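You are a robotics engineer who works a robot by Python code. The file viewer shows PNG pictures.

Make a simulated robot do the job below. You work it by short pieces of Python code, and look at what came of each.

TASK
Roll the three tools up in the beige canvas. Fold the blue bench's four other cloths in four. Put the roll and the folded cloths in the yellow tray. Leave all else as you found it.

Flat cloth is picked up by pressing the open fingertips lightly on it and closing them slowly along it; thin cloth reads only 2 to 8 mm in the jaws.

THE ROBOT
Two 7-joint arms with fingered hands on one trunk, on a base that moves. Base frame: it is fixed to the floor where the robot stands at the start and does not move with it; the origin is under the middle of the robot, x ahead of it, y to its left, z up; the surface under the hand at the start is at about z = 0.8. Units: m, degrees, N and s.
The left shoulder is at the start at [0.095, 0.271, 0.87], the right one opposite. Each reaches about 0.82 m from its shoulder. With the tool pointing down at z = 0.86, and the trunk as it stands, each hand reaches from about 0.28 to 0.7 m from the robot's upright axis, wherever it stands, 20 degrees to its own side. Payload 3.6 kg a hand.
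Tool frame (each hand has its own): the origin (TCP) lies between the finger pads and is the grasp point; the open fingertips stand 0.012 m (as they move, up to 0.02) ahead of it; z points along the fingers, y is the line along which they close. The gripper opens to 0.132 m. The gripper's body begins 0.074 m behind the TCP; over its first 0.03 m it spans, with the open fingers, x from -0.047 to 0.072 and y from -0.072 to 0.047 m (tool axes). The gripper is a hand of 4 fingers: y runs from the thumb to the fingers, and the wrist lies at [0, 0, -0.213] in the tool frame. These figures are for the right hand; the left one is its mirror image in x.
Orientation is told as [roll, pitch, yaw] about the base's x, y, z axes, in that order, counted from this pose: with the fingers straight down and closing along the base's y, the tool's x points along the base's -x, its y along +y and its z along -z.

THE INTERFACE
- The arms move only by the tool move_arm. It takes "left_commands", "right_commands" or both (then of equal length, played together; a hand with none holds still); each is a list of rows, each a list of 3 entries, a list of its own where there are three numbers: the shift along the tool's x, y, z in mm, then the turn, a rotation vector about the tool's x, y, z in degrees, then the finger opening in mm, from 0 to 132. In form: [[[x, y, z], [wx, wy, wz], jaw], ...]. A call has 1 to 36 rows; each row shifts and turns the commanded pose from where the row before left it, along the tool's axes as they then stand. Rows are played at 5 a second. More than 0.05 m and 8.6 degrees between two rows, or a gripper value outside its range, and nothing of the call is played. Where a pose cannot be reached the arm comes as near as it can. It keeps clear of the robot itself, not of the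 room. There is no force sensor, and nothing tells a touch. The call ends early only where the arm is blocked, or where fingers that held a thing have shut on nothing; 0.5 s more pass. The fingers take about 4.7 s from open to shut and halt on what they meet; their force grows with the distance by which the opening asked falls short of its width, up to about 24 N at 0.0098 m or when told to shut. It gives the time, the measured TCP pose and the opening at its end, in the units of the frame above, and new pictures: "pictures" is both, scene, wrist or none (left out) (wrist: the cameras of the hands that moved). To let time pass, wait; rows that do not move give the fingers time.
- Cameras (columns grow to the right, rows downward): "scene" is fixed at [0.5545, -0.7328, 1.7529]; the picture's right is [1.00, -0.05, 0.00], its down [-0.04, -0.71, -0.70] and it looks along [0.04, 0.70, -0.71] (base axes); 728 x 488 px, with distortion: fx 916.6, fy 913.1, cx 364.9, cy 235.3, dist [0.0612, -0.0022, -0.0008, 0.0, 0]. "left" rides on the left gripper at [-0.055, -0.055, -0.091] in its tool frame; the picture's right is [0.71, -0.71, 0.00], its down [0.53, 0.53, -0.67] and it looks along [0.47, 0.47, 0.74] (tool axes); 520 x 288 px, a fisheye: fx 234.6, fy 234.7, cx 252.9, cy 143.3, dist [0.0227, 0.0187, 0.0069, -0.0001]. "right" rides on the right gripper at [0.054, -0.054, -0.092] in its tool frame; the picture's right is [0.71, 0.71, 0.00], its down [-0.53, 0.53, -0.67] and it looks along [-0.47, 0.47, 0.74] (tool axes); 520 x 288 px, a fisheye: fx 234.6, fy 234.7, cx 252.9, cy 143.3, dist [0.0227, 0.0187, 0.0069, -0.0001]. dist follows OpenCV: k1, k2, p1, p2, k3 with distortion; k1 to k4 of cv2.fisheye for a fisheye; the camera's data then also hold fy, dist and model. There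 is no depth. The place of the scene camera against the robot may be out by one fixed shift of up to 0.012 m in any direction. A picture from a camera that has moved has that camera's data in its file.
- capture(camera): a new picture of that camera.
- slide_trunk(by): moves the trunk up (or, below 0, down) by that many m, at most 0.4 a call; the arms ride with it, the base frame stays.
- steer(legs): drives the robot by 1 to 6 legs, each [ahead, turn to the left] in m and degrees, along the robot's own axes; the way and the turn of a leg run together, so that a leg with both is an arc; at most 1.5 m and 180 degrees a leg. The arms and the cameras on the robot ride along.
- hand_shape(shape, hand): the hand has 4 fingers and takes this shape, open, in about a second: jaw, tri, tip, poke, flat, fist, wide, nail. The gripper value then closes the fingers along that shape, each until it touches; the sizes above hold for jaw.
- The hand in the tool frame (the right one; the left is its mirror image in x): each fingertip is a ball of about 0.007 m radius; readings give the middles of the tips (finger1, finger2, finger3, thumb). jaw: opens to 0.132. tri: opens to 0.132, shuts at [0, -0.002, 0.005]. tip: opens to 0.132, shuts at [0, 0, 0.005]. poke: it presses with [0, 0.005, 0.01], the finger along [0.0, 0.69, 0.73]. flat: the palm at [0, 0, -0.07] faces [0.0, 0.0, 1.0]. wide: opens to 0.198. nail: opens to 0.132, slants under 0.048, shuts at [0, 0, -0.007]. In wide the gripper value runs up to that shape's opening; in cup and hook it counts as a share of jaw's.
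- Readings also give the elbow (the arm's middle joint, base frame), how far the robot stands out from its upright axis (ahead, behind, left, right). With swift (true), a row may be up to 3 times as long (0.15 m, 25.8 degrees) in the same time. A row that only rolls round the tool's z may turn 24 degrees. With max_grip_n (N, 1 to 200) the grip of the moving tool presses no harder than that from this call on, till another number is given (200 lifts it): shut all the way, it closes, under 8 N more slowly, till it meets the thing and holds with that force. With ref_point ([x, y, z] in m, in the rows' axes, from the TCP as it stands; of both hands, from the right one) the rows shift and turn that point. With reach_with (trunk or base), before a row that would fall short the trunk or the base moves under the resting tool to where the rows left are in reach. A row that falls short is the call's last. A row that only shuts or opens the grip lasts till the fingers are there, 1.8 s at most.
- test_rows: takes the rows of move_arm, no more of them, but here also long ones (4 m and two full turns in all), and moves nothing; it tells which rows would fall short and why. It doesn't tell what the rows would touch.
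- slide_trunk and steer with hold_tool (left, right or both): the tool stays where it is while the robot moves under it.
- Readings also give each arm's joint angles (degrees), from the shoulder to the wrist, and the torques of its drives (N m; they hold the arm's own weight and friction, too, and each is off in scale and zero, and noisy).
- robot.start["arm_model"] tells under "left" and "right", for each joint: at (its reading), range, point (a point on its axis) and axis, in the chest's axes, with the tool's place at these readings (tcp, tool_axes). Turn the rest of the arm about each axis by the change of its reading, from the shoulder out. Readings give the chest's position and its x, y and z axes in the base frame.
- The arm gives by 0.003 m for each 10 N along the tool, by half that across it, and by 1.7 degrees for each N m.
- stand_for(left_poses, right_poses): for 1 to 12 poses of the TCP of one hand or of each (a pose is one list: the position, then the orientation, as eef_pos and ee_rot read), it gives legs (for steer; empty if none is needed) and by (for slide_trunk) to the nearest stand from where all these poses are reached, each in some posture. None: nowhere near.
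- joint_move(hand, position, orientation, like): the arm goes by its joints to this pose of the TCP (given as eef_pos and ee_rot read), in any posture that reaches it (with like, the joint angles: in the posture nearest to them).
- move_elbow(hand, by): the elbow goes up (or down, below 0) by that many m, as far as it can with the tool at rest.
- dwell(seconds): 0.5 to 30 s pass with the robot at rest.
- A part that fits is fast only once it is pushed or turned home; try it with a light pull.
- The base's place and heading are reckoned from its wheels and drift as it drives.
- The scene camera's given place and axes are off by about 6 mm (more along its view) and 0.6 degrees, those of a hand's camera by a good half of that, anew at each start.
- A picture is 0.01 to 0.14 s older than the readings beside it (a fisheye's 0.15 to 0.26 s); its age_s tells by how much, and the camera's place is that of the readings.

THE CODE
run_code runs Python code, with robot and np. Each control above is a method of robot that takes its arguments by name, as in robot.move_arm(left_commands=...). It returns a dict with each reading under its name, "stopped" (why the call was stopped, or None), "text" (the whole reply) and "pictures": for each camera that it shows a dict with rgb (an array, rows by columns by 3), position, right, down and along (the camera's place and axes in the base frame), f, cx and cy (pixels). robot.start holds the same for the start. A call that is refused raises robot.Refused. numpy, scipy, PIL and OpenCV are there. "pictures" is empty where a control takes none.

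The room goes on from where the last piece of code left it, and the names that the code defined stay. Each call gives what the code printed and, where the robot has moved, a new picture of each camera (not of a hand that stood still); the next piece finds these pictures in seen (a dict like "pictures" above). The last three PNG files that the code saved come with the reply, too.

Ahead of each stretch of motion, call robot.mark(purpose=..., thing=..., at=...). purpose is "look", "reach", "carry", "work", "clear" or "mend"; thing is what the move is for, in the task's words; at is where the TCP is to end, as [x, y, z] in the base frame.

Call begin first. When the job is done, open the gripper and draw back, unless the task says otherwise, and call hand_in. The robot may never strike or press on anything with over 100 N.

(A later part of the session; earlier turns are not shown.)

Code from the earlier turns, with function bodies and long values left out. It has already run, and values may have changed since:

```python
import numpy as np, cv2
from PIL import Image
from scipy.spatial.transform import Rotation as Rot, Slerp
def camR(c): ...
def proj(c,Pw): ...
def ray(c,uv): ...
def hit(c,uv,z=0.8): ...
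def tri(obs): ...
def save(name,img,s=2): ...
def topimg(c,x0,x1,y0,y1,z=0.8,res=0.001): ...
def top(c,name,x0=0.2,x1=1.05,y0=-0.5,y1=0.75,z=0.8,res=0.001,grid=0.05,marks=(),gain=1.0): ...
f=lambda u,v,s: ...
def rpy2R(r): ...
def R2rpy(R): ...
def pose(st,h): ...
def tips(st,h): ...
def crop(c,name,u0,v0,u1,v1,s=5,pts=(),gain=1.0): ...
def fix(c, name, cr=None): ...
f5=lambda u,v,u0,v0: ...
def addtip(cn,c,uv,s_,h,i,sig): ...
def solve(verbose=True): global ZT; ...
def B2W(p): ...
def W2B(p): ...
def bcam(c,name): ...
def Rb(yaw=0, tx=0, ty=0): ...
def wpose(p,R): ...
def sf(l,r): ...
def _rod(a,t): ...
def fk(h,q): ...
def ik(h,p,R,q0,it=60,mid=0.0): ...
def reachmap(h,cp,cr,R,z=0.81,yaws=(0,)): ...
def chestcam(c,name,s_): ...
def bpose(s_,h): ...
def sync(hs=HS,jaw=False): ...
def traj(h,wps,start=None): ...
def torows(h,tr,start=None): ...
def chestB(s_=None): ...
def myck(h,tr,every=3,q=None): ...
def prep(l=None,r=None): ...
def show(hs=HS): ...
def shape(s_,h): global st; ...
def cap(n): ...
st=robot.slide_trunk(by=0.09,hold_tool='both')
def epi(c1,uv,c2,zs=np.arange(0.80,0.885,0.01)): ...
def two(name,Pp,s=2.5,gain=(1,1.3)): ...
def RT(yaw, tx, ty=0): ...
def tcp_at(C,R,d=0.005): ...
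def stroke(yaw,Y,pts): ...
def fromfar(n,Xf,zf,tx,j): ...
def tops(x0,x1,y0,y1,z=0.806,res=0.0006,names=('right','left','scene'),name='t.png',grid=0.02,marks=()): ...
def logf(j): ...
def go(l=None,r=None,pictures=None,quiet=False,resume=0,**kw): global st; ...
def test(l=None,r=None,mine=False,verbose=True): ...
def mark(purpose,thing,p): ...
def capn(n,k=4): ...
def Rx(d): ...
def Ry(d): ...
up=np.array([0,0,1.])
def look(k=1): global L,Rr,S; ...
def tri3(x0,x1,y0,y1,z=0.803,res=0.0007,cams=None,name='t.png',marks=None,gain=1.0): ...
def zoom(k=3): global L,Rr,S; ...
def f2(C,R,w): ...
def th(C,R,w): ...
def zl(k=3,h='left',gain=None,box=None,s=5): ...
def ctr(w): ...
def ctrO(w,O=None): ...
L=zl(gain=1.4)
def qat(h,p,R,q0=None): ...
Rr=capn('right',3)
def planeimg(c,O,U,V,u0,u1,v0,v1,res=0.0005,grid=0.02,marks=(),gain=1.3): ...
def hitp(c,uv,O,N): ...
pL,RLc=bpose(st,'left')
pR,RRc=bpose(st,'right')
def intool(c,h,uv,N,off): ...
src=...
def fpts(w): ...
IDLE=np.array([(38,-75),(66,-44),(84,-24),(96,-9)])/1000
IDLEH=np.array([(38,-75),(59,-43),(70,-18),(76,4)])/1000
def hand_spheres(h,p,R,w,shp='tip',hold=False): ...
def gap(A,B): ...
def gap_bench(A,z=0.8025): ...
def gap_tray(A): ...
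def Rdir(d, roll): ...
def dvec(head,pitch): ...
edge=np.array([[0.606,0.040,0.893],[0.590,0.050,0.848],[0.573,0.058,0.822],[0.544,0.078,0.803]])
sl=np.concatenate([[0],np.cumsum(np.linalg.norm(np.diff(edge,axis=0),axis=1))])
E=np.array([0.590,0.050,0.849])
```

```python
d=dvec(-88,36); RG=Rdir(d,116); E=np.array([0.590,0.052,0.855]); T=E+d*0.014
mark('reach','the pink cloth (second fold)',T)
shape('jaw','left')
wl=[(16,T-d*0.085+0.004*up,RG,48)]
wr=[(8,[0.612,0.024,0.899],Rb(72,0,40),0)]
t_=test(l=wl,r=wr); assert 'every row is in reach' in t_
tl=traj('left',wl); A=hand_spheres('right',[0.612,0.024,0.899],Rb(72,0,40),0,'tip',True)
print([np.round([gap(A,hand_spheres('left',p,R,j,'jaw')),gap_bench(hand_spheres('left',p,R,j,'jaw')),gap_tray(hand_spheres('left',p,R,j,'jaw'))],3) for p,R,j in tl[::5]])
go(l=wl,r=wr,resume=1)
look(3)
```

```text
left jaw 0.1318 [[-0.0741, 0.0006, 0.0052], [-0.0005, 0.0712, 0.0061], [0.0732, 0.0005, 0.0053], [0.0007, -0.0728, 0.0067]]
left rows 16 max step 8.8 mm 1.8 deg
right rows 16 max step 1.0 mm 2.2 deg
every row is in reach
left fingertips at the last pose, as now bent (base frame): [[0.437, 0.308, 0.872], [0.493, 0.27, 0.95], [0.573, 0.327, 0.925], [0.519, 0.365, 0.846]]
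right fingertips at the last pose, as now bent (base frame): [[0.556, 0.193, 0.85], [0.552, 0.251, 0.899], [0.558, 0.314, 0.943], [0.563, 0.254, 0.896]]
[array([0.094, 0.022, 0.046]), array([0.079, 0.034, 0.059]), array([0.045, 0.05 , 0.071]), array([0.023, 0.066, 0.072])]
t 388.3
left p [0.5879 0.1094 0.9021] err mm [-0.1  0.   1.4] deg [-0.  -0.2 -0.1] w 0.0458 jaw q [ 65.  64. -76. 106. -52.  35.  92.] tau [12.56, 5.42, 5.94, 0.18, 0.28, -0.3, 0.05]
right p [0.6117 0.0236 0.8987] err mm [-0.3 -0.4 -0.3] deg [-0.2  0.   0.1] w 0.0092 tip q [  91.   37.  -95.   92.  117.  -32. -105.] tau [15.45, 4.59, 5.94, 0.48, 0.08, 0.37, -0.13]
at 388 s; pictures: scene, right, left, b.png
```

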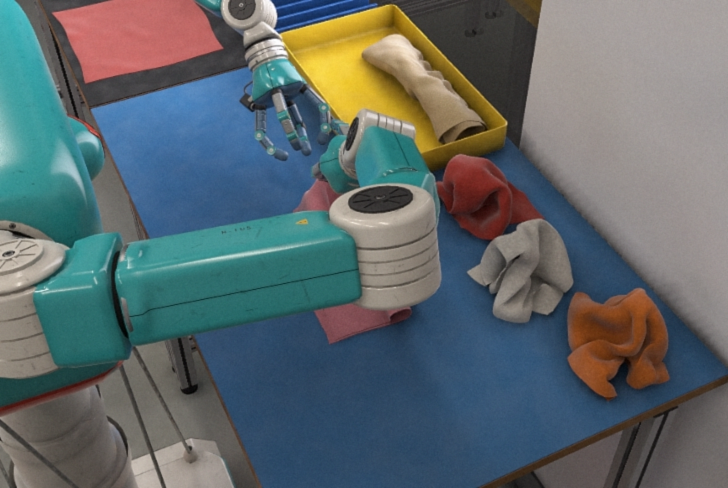

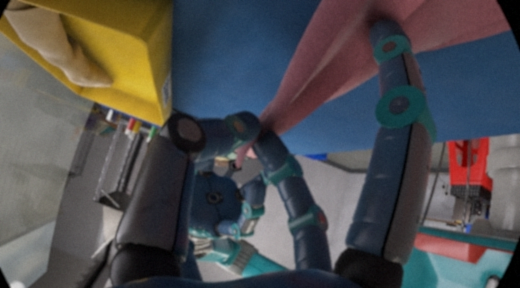

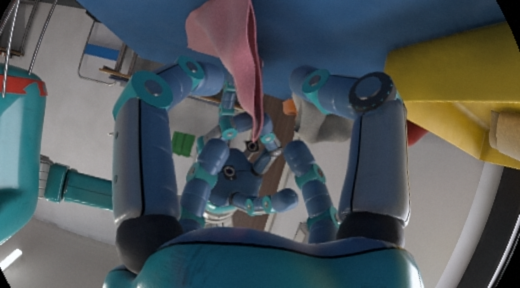

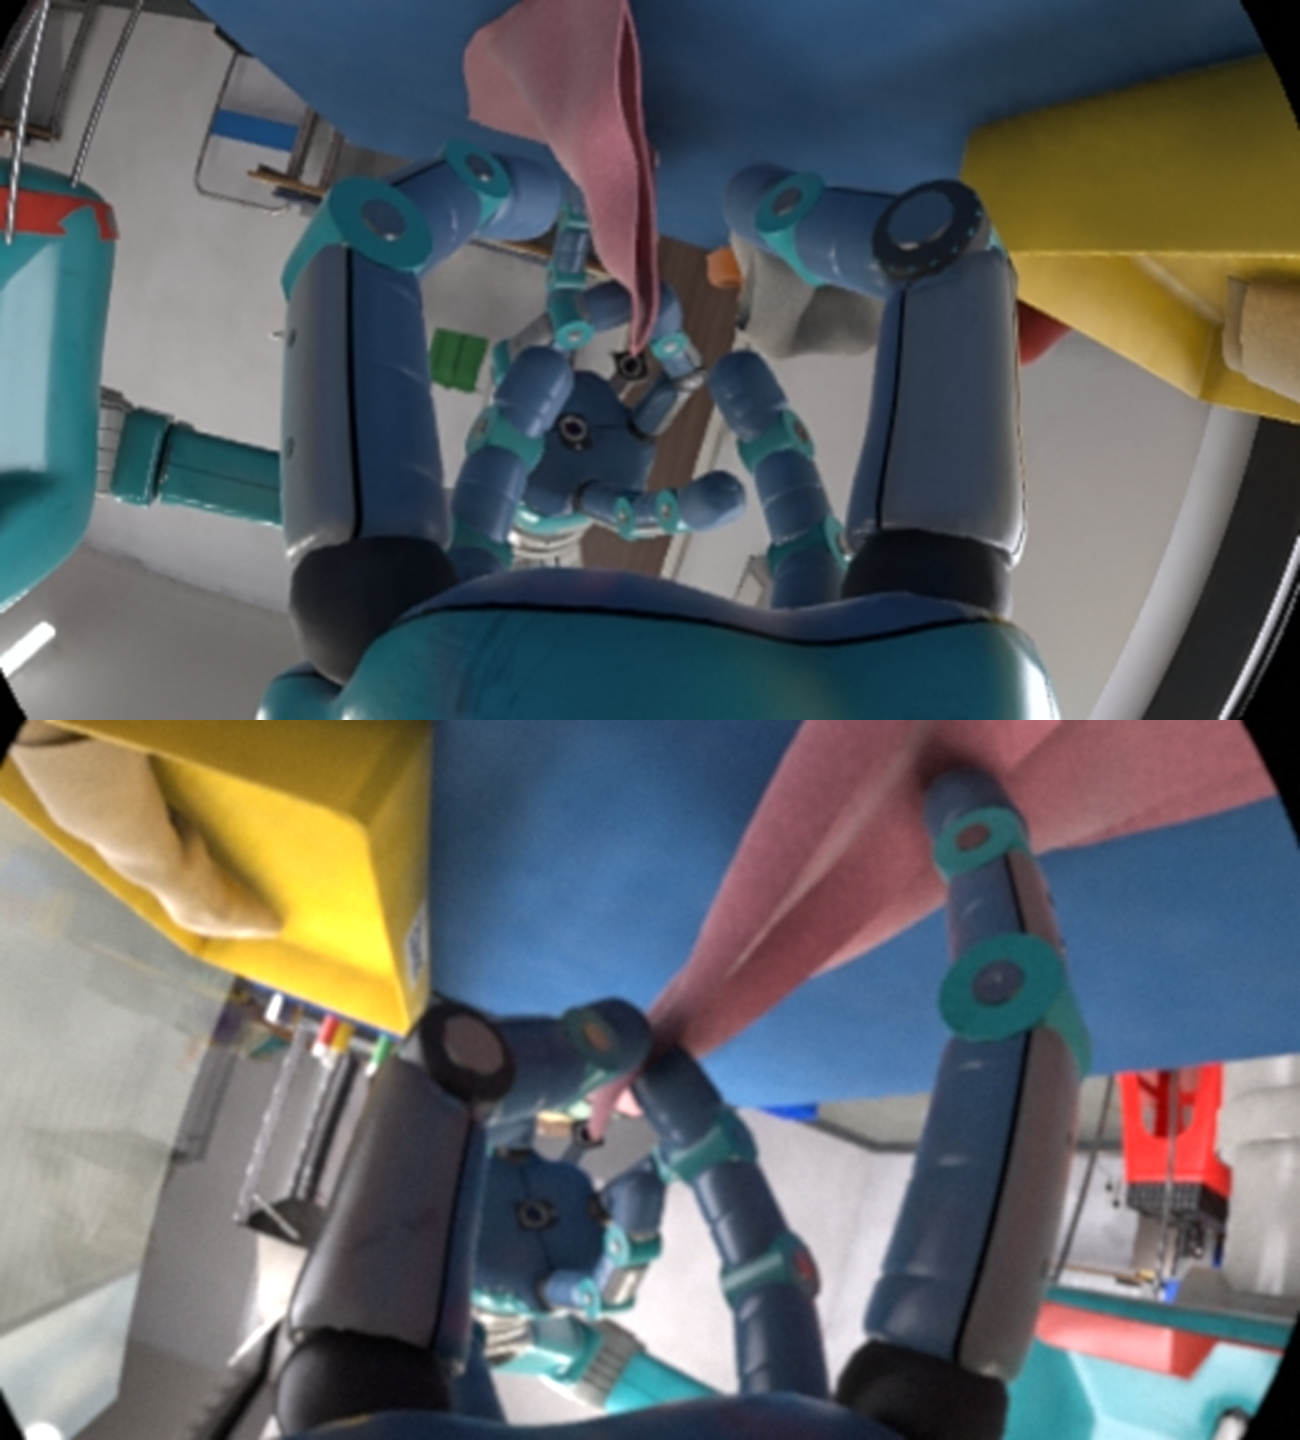

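```python
S=capn('scene',5); crop(S,'a.png',270,140,360,225,12,gain=1.4,pts=[E,T,pR])
n=np.cross(ray(L,(247,20)),ray(L,(254,110))); 
for uv in [(297,207),(303,196),(310,186),(318,179)]: print(uv,np.round(hitp(S,uv,L['position'],n),3))
print(tri([(L,(638/2.5,352/2.5)),(Rr,(596/2.5,(1140-720)/2.5))]))
```

```text
(297, 207) [0.566 0.071 0.816]
(303, 196) [0.575 0.066 0.838]
(310, 186) [0.585 0.06  0.86 ]
(318, 179) [0.594 0.05  0.878]
(array([0.6173, 0.0119, 0.9162]), [0.001095736605709154, 0.001095628261505493])
at 388 s; pictures: a.png
```

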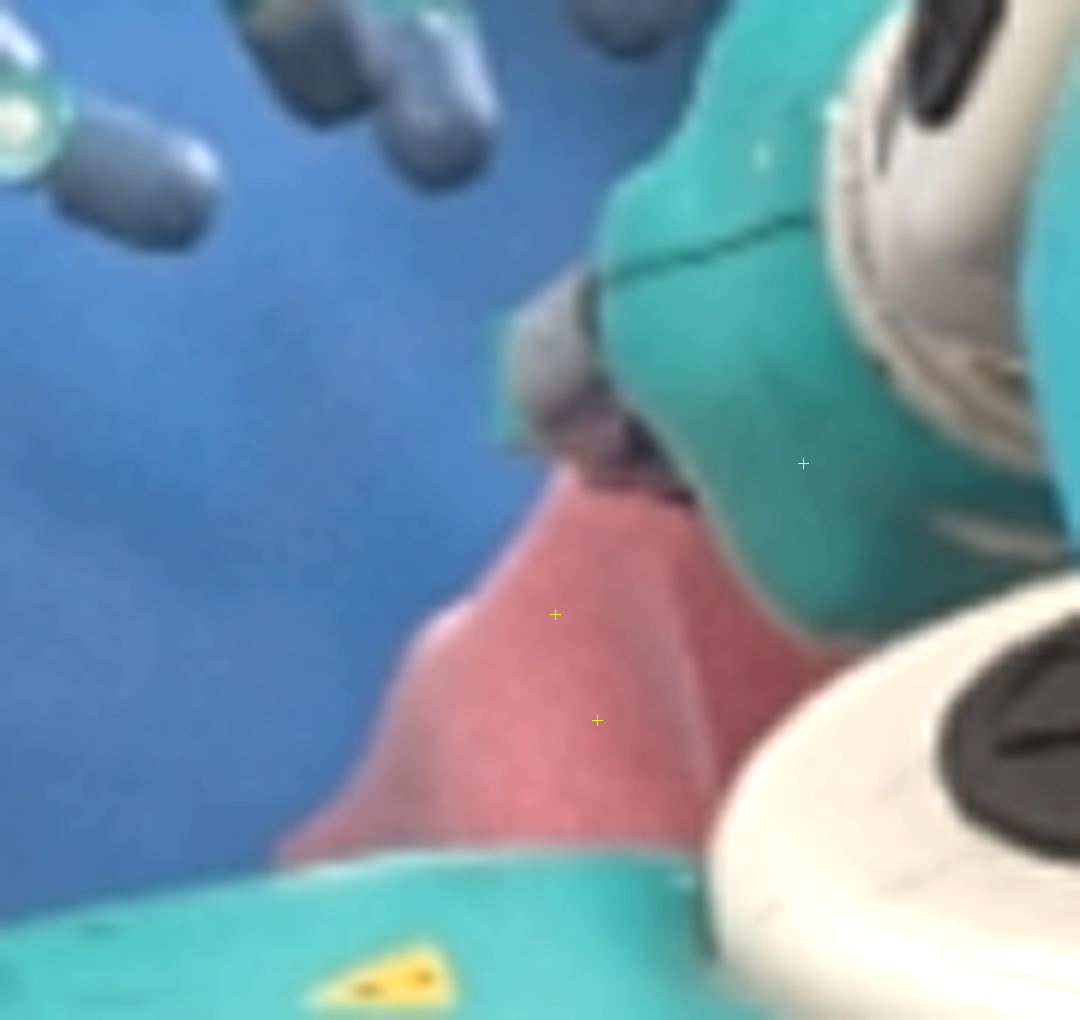

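```python
T=np.array([0.586,0.047,0.853])
A=hand_spheres('right',*bpose(st,'right'),0,'tip',True)
for w_ in (46,0):
    B=hand_spheres('left',T,RG,w_,'jaw'); print(gap(A,B),gap_bench(B))
mark('reach','the pink cloth (second fold)',T)
go(l=[(9,T-0.001*up,RG,44)])
L0_=capn('left',2)
go(l=[(8,None,None,0),(3,None,None,0)],max_grip_n=15,resume=1)
print(st['left_fingertips'])
L=capn('left',3)
Image.fromarray(np.hstack([crop(c,None,130,0,390,240,3,gain=1.4) for c in (L0_,L)])).save('b.png')
```

```text
0.017854869377591197 0.018841117083211123
0.021291488700346615 0.025183601021364632
t 390.4
left p [0.5864 0.0469 0.8531] err mm [ 0.4 -0.1  1.1] deg [-0.  -0.2 -0.1] w 0.0462 jaw q [ 66.  52. -82. 101. -59.  27.  97.] tau [14.09, 4.22, 5.52, 0.22, 0.12, -0.31, 0.13]
t 394.6
left p [0.5859 0.0466 0.8528] err mm [-0.1 -0.4  0.8] deg [-0.  -0.2 -0.1] w 0.0165 jaw q [ 66.  52. -82. 102. -59.  27.  97.] tau [13.47, 4.18, 5.63, 0.39, 0.15, -0.23, 0.08]
[[-0.0084, -0.0005, 0.0018], [0.0, 0.0092, 0.0015], [0.0089, -0.0005, 0.0016], [-0.0002, -0.0097, 0.0029]]
at 395 s; pictures: scene, left, b.png
```

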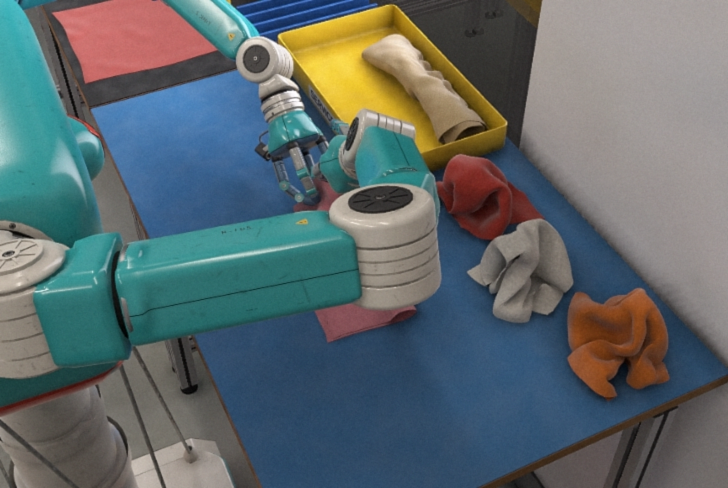

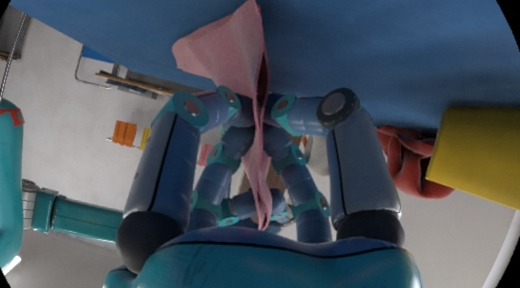

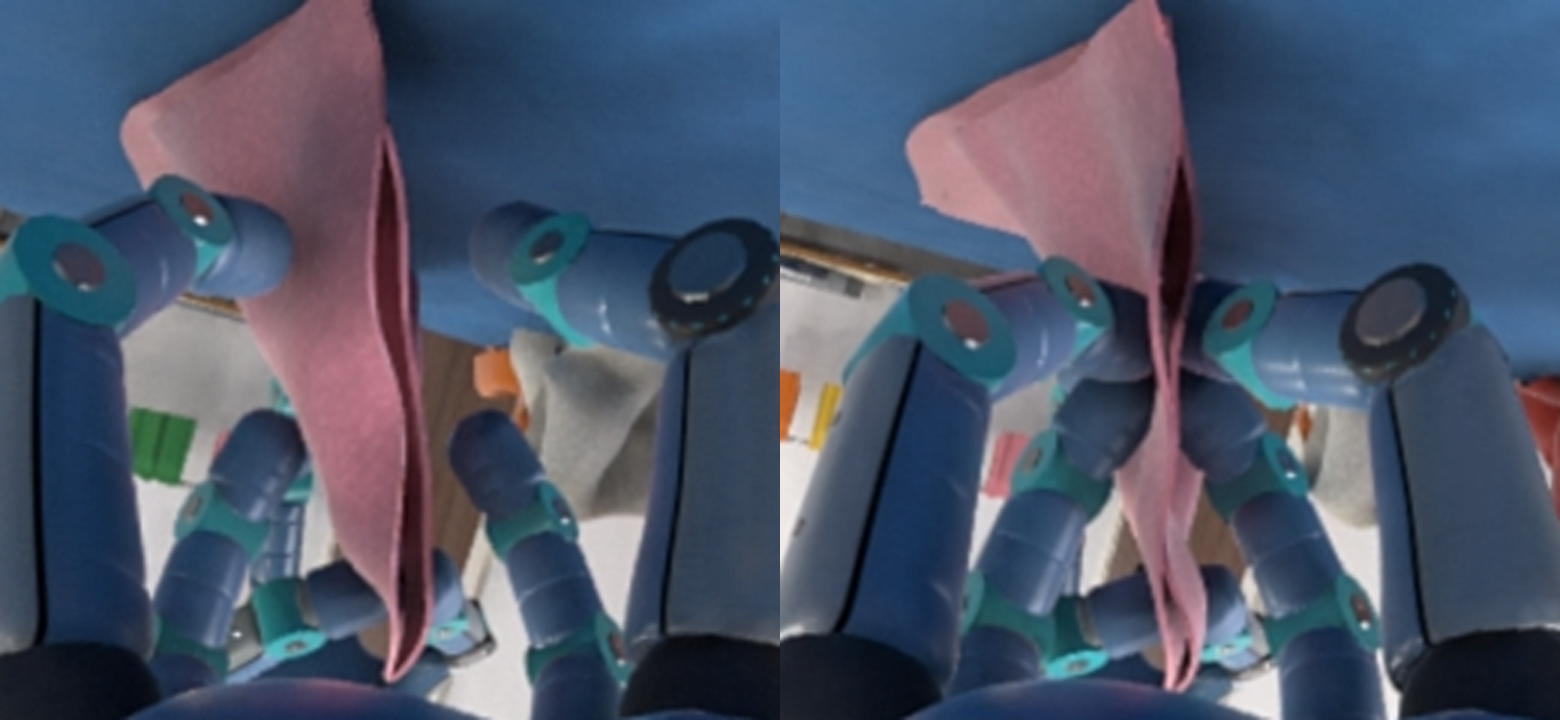

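```python
for uv in [(362,54),(390,72),(410,92),(428,115),(440,142)]: print(np.round(hit(S,uv,0.812),3))
pR,RRc=bpose(st,'right'); zr=RRc[:,2]
mark('clear','the pink cloth',[0.69,-0.34,0.94])
wr=[(6,pR-zr*0.006,RRc,30),(4,pR-zr*0.05,RRc,36)]
B=hand_spheres('left',*bpose(st,'left'),0,'jaw')
print([round(gap(hand_spheres('right',p,R,j,'tip'),B),3) for p,R,j in traj('right',wr)])
go(r=wr,max_grip_n=24,resume=3)
go(l=[(1,None,None,0)],max_grip_n=24,quiet=True,resume=1)
print(st['left_fingertips'],st['left_gripper_width'])
L=zl(box=(130,0,390,240),s=4,gain=1.4)
```

```text
[0.825 0.399 0.812]
[0.846 0.328 0.812]
[0.851 0.26  0.812]
[0.849 0.19  0.812]
[0.833 0.119 0.812]
[np.float64(0.024), np.float64(0.022), np.float64(0.021), np.float64(0.019), np.float64(0.018), np.float64(0.017), np.float64(0.022), np.float64(0.032), np.float64(0.044), np.float64(0.052)]
t 397.1
right p [ 0.6119 -0.0087  0.9366] err mm [ 0.1 -0.1 -0.4] deg [-0.  0. -0.] w 0.0359 tip q [  94.   44.  -93.   97.  120.  -36. -107.] tau [15.49, 4.06, 5.85, -0.41, 0.16, 0.23, -0.17]
[[-0.0084, -0.0005, 0.0018], [0.0004, 0.0073, 0.0019], [0.0089, -0.0005, 0.0016], [0.0, -0.0098, 0.0017]] 0.0165
at 398 s; pictures: scene, right, b.png
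```

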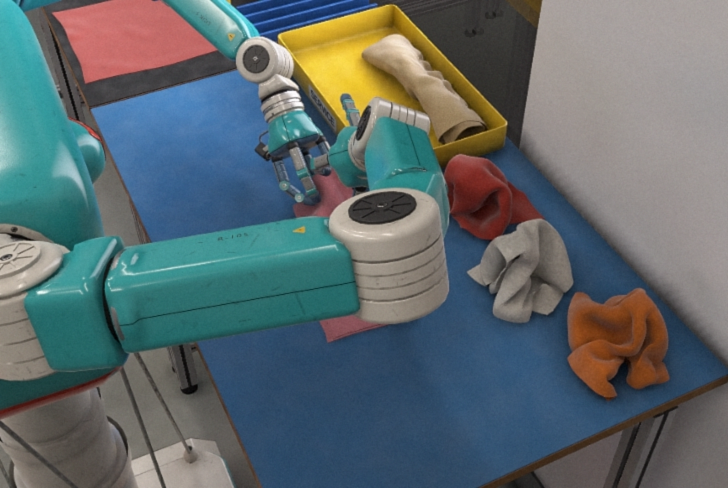

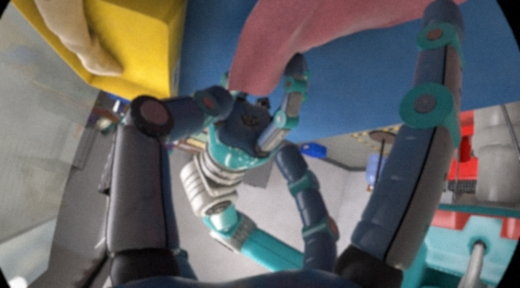

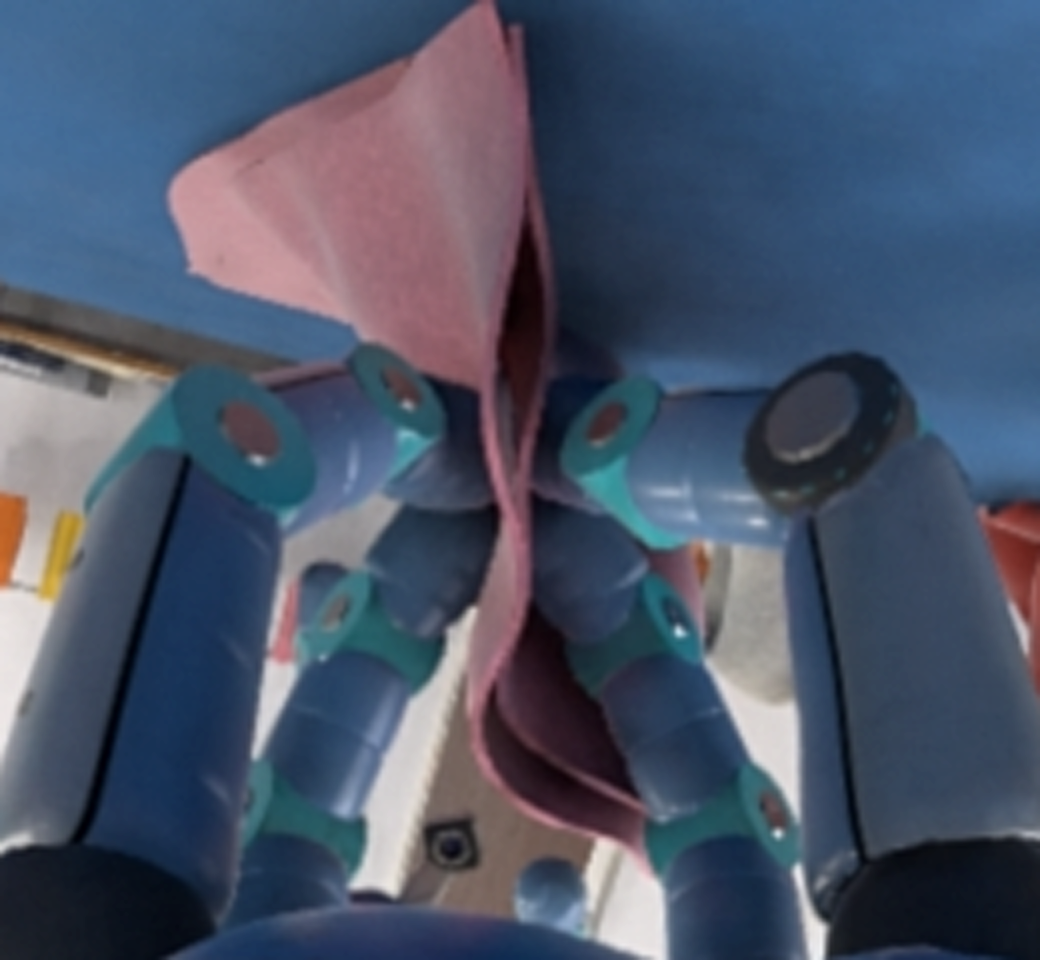

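```python
Rmid=Rot.from_rotvec(np.radians([26,0,0])).as_matrix()@RG
print(Rmid[:,2], Rmid@np.array([-1,-1,0])/2**.5)
wl=[(3,[0.586,0.047,0.862],RG,0),(8,[0.598,0.045,0.975],Rmid,0),(9,[0.63,0.10,1.105],Rb(125,4,-6),0),(13,[0.755,0.255,1.118],Rb(45,12),0)]
wr=[(6,[0.635,-0.13,0.97],Rb(60,3,25),40),(9,[0.69,-0.34,0.94],Rb(25,8),50)]
t_=test(l=wl,r=wr); assert 'every row is in reach' in t_
tr,n=prep(wl,wr)
print([round(gap(hand_spheres('left',*tr['left'][i],'jaw'),hand_spheres('right',*tr['right'][i],'tip')),3) for i in range(0,n,3)])
mark('carry','the pink cloth to the yellow tray',[0.755,0.255,1.118])
go(l=wl,r=wr)
look(3)
```

```text
[ 0.0282 -0.469  -0.8827] [-0.3448  0.8243 -0.449 ]
left rows 33 max step 19.7 mm 6.9 deg
right rows 33 max step 29.3 mm 5.1 deg
every row is in reach
left fingertips at the last pose, as now bent (base frame): [[0.608, 0.526, 1.119], [0.597, 0.522, 1.116], [0.601, 0.511, 1.116], [0.614, 0.515, 1.119]]
right fingertips at the last pose, as now bent (base frame): [[0.701, -0.128, 0.937], [0.749, -0.04, 0.934], [0.83, 0.012, 0.962], [0.785, -0.074, 0.937]]
[np.float64(0.064), np.float64(0.12), np.float64(0.154), np.float64(0.223), np.float64(0.294), np.float64(0.33), np.float64(0.343), np.float64(0.363), np.float64(0.399), np.float64(0.445), np.float64(0.485)]
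t 404.8
left p [0.7556 0.2552 1.1196] err mm [0.6 0.2 1.6] deg [ 0.2 -0.3  0.2] w 0.0163 jaw q [107.  51. -84.  61. -77.  90. -13.] tau [16.45, 2.62, 4.51, -2.54, -0.09, -0.04, 0.02]
right p [ 0.6895 -0.3399  0.9402] err mm [-0.5  0.1  0.2] deg [ 0.1 -0.   0.1] w 0.048 tip q [ 107.   65. -116.   89.  110.  -59.  -78.] tau [14.52, 2.67, 4.62, -1.45, -0.1, 0.03, -0.08]
at 406 s; pictures: scene, right, left, b.png
```

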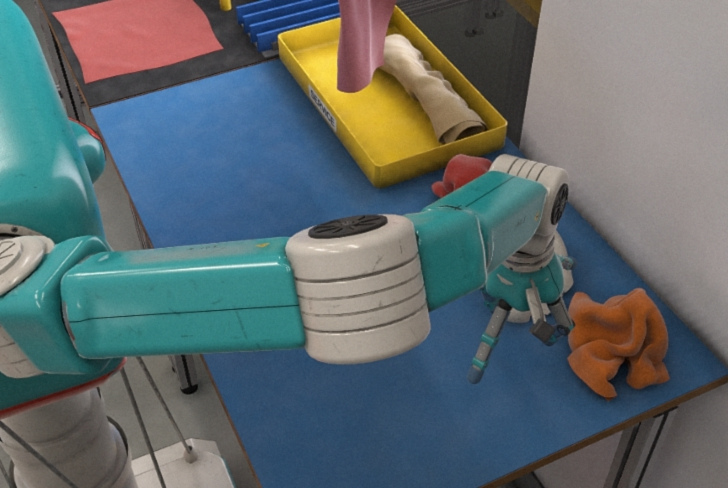

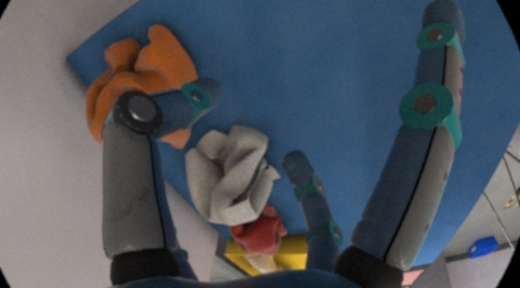

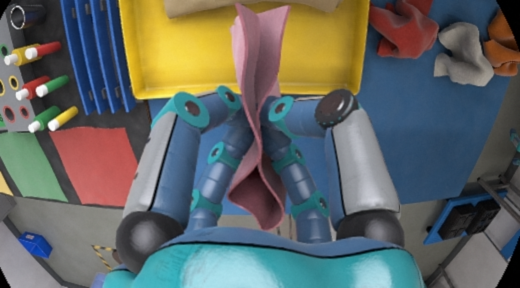

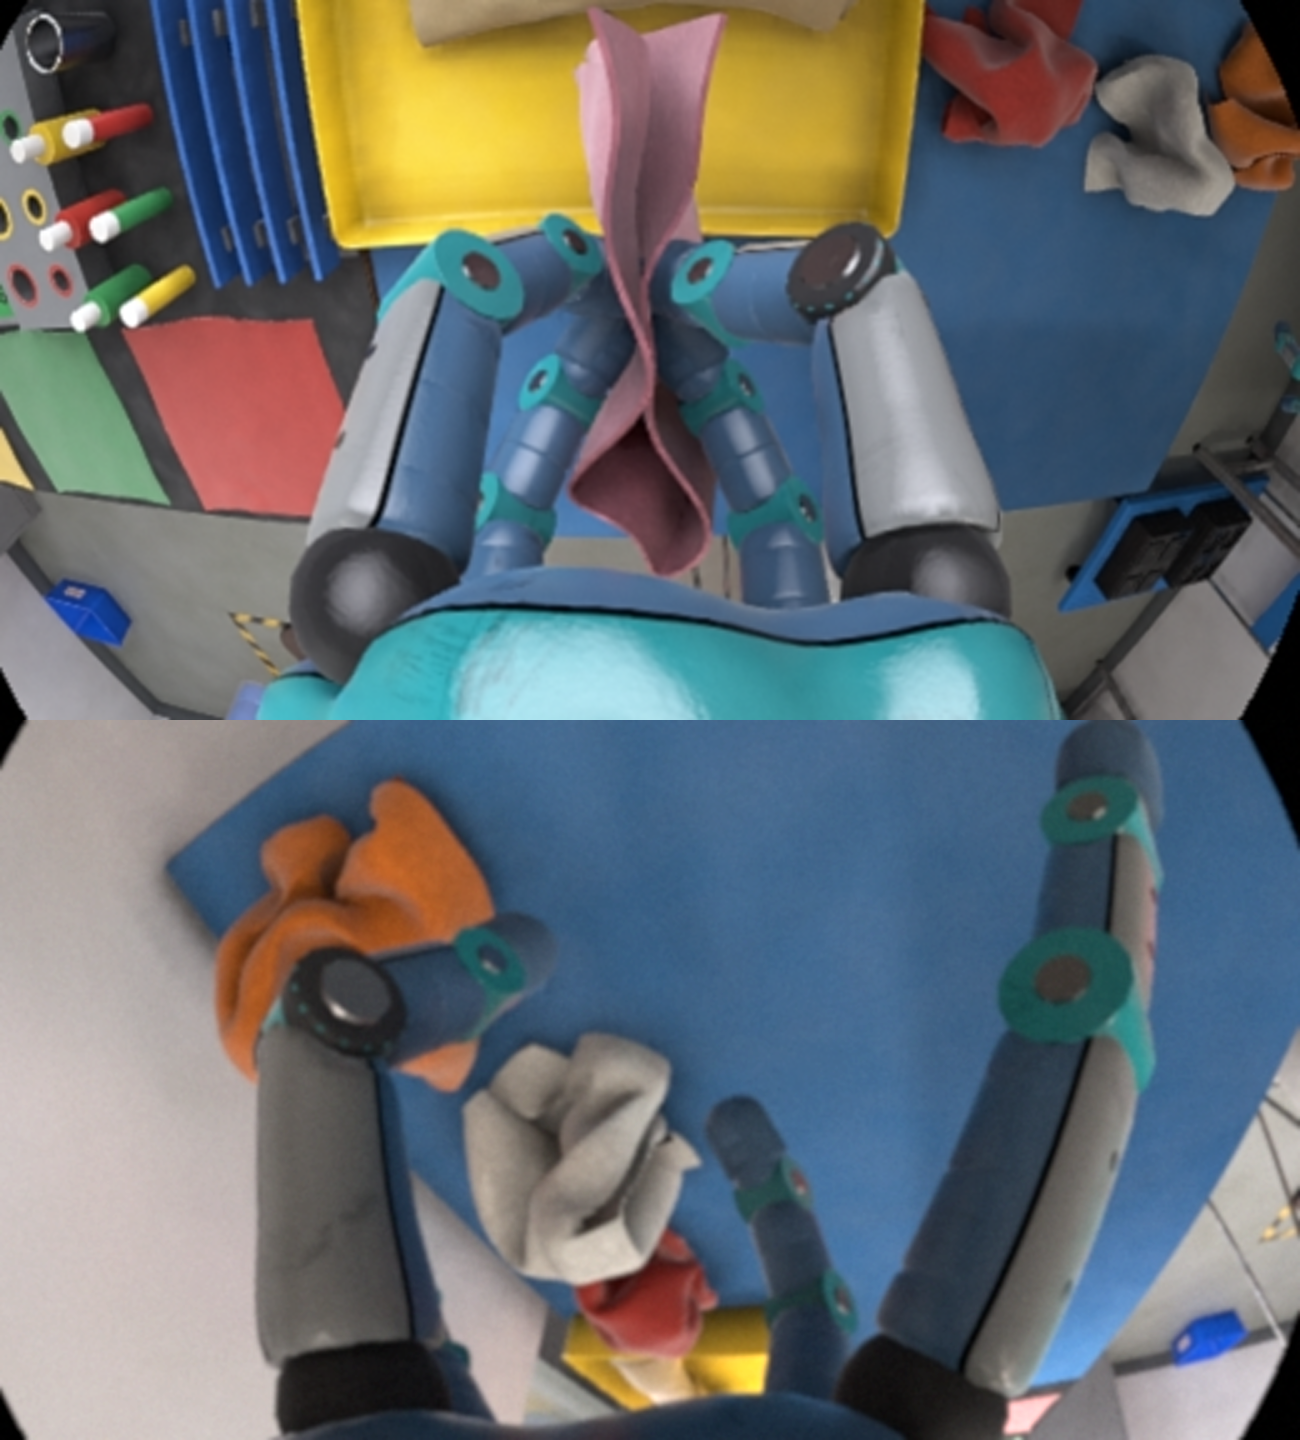

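```python
crop(S,'a.png',300,0,440,120,8,gain=1.3); crop(L,'t.png',200,0,320,120,8,gain=1.2)
for uv in [(338,88),(349,93),(366,87),(375,72),(383,66)]:
    print(uv,[np.round(hit(S,uv,z),3) for z in (0.875,0.89)])
```

```text
(338, 88) [array([0.71 , 0.243, 0.875]), array([0.702, 0.224, 0.89 ])]
(349, 93) [array([0.721, 0.223, 0.875]), array([0.712, 0.204, 0.89 ])]
(366, 87) [array([0.752, 0.226, 0.875]), array([0.743, 0.207, 0.89 ])]
(375, 72) [array([0.783, 0.258, 0.875]), array([0.774, 0.238, 0.89 ])]
(383, 66) [array([0.802, 0.267, 0.875]), array([0.793, 0.248, 0.89 ])]
at 406 s; pictures: a.png, t.png
```

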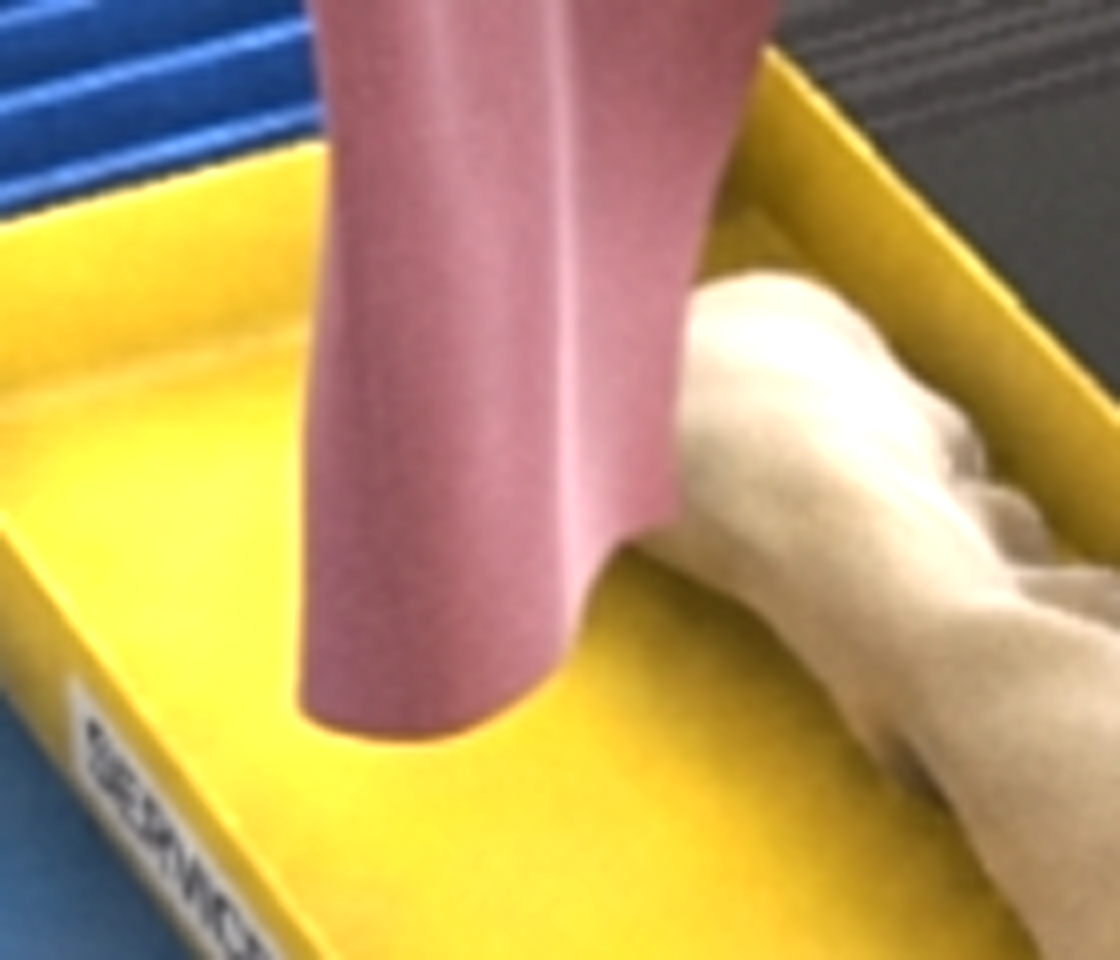

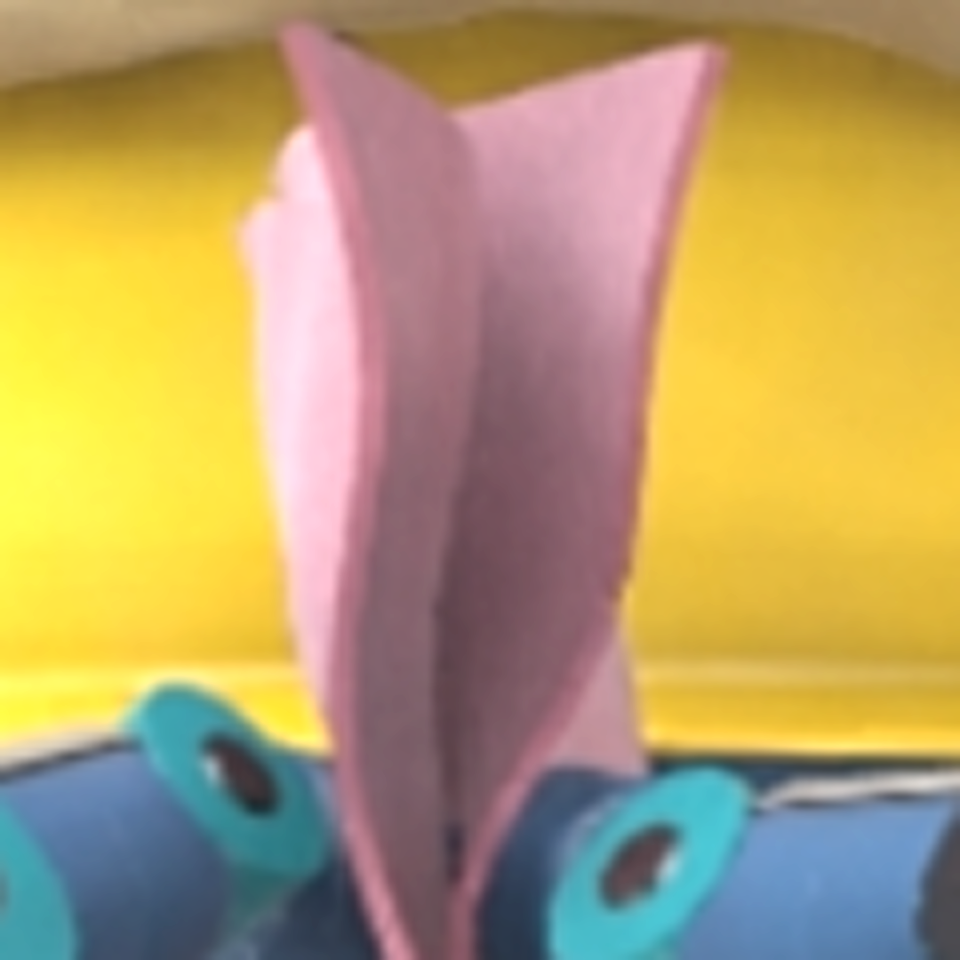

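```python
RT_=Rb(45,12)
wl=[(8,[0.766,0.385,1.105],RT_,0),(4,[0.766,0.405,1.062],RT_,0),(4,[0.766,0.375,1.035],RT_,0),(10,[0.766,0.262,0.935],RT_,0)]
t_=test(l=wl); assert 'every row is in reach' in t_
mark('work','the pink cloth (second fold, in the tray)',[0.766,0.37,0.83])
go(l=wl)
look(3); crop(S,'a.png',270,0,470,160,6,gain=1.2)
```

```text
left rows 26 max step 20.5 mm 0.0 deg
every row is in reach
left fingertips at the last pose, as now bent (base frame): [[0.616, 0.537, 0.936], [0.606, 0.533, 0.934], [0.609, 0.522, 0.933], [0.621, 0.526, 0.936]]
t 412.0
left p [0.7663 0.2621 0.9365] err mm [0.3 0.1 1.5] deg [ 0.1 -0.2  0.2] w 0.0163 jaw q [ 92.  50. -89.  69. -84.  71.  -8.] tau [17.03, 4.52, 5.22, -1.83, -0.09, -0.11, 0.02]
at 412 s; pictures: scene, left, b.png, a.png
```

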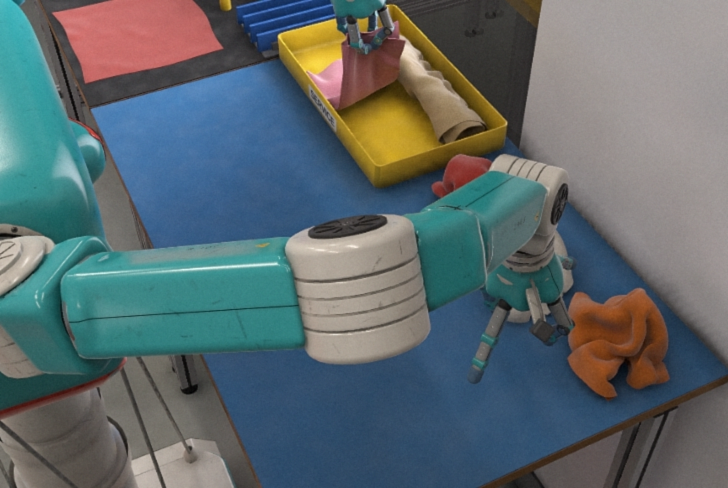

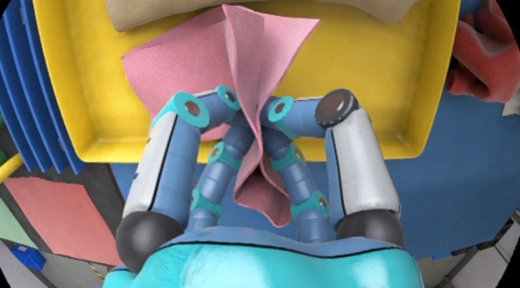

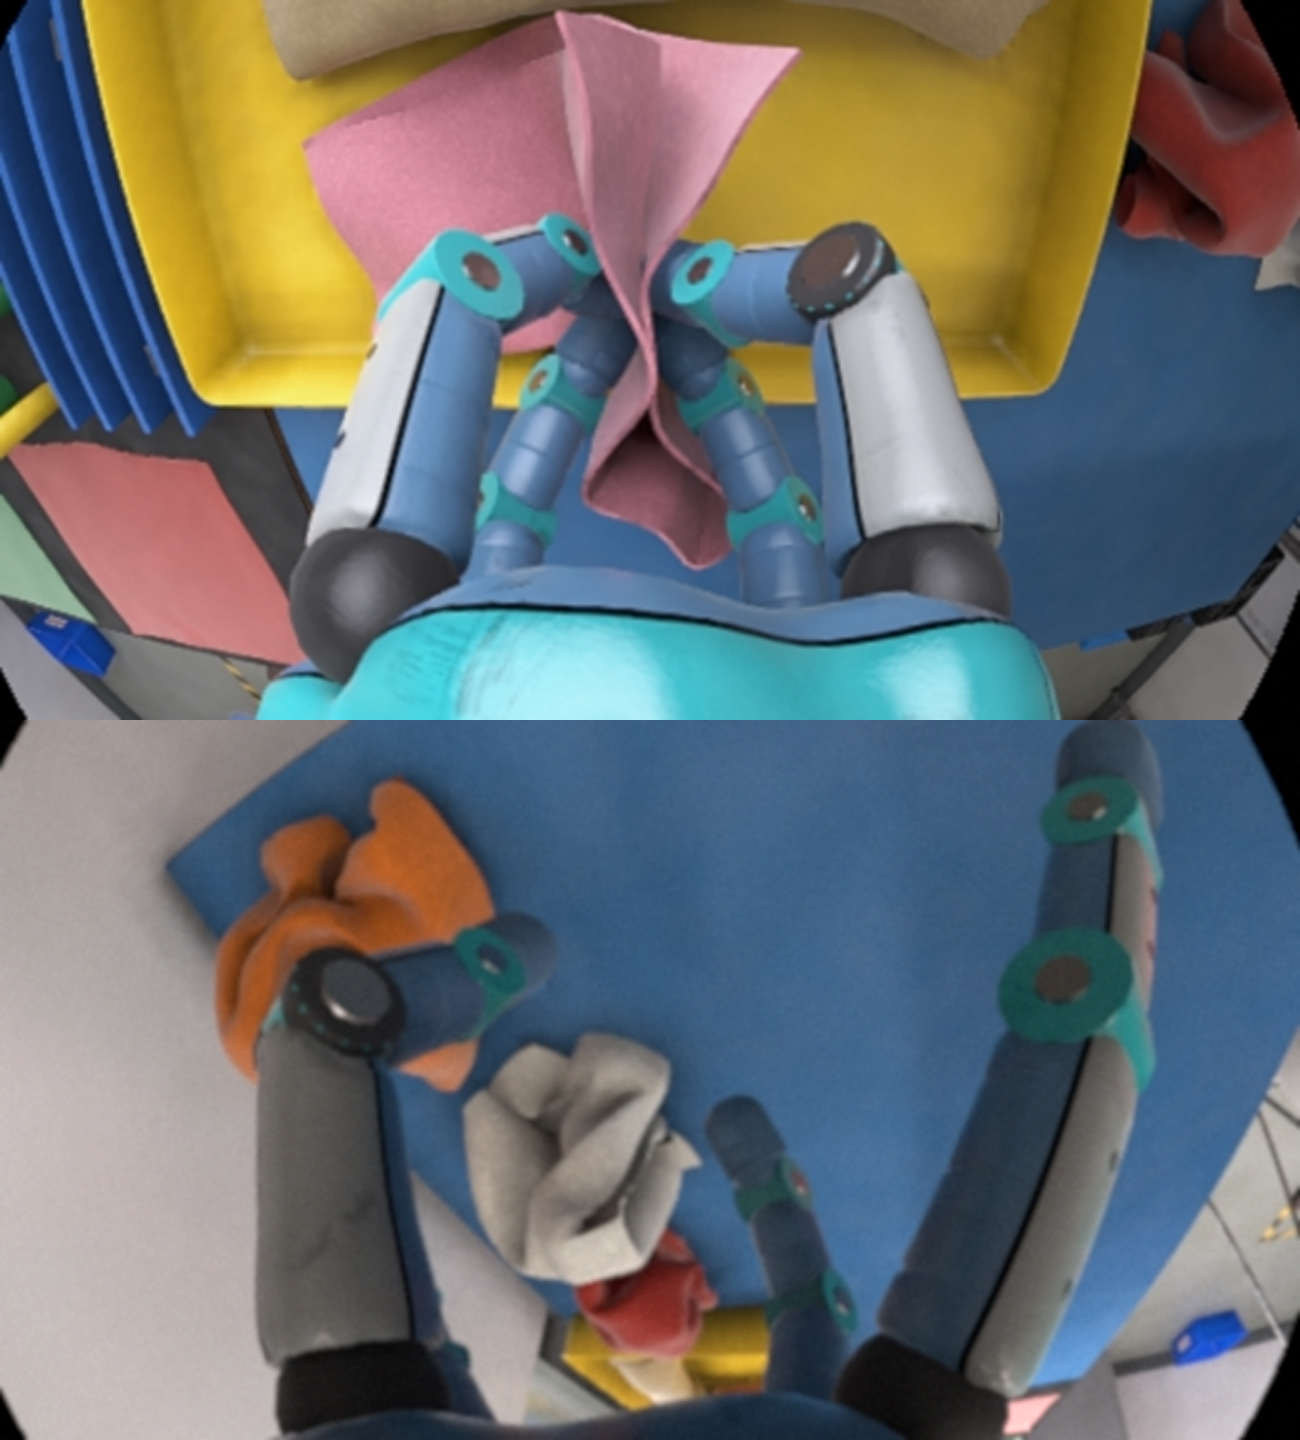

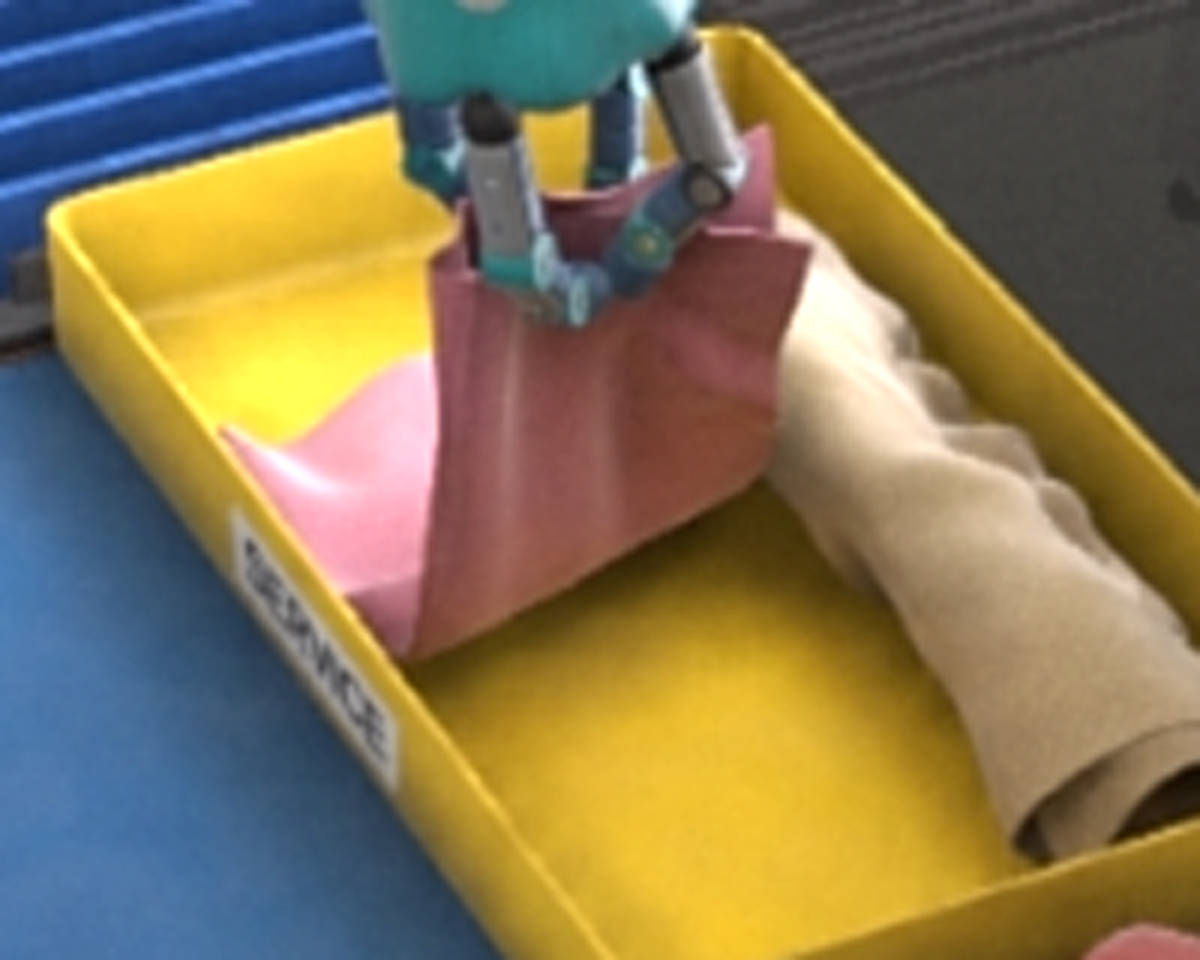

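```python
look(3); show()
```

```text
left p [0.7663 0.2621 0.9365] err mm [0.3 0.1 1.5] deg [ 0.1 -0.2  0.2] w 0.0163 jaw q [ 92.  50. -89.  69. -84.  71.  -8.] tau [17.03, 4.52, 5.22, -1.83, -0.09, -0.11, 0.02]
right p [ 0.6894 -0.3399  0.9403] err mm [-0.6  0.1  0.3] deg [ 0.1 -0.   0.1] w 0.048 tip q [ 107.   65. -116.   89.  110.  -59.  -78.] tau [14.29, 2.83, 4.68, -1.44, -0.12, 0.04, -0.13]
at 412 s; pictures: b.png
```

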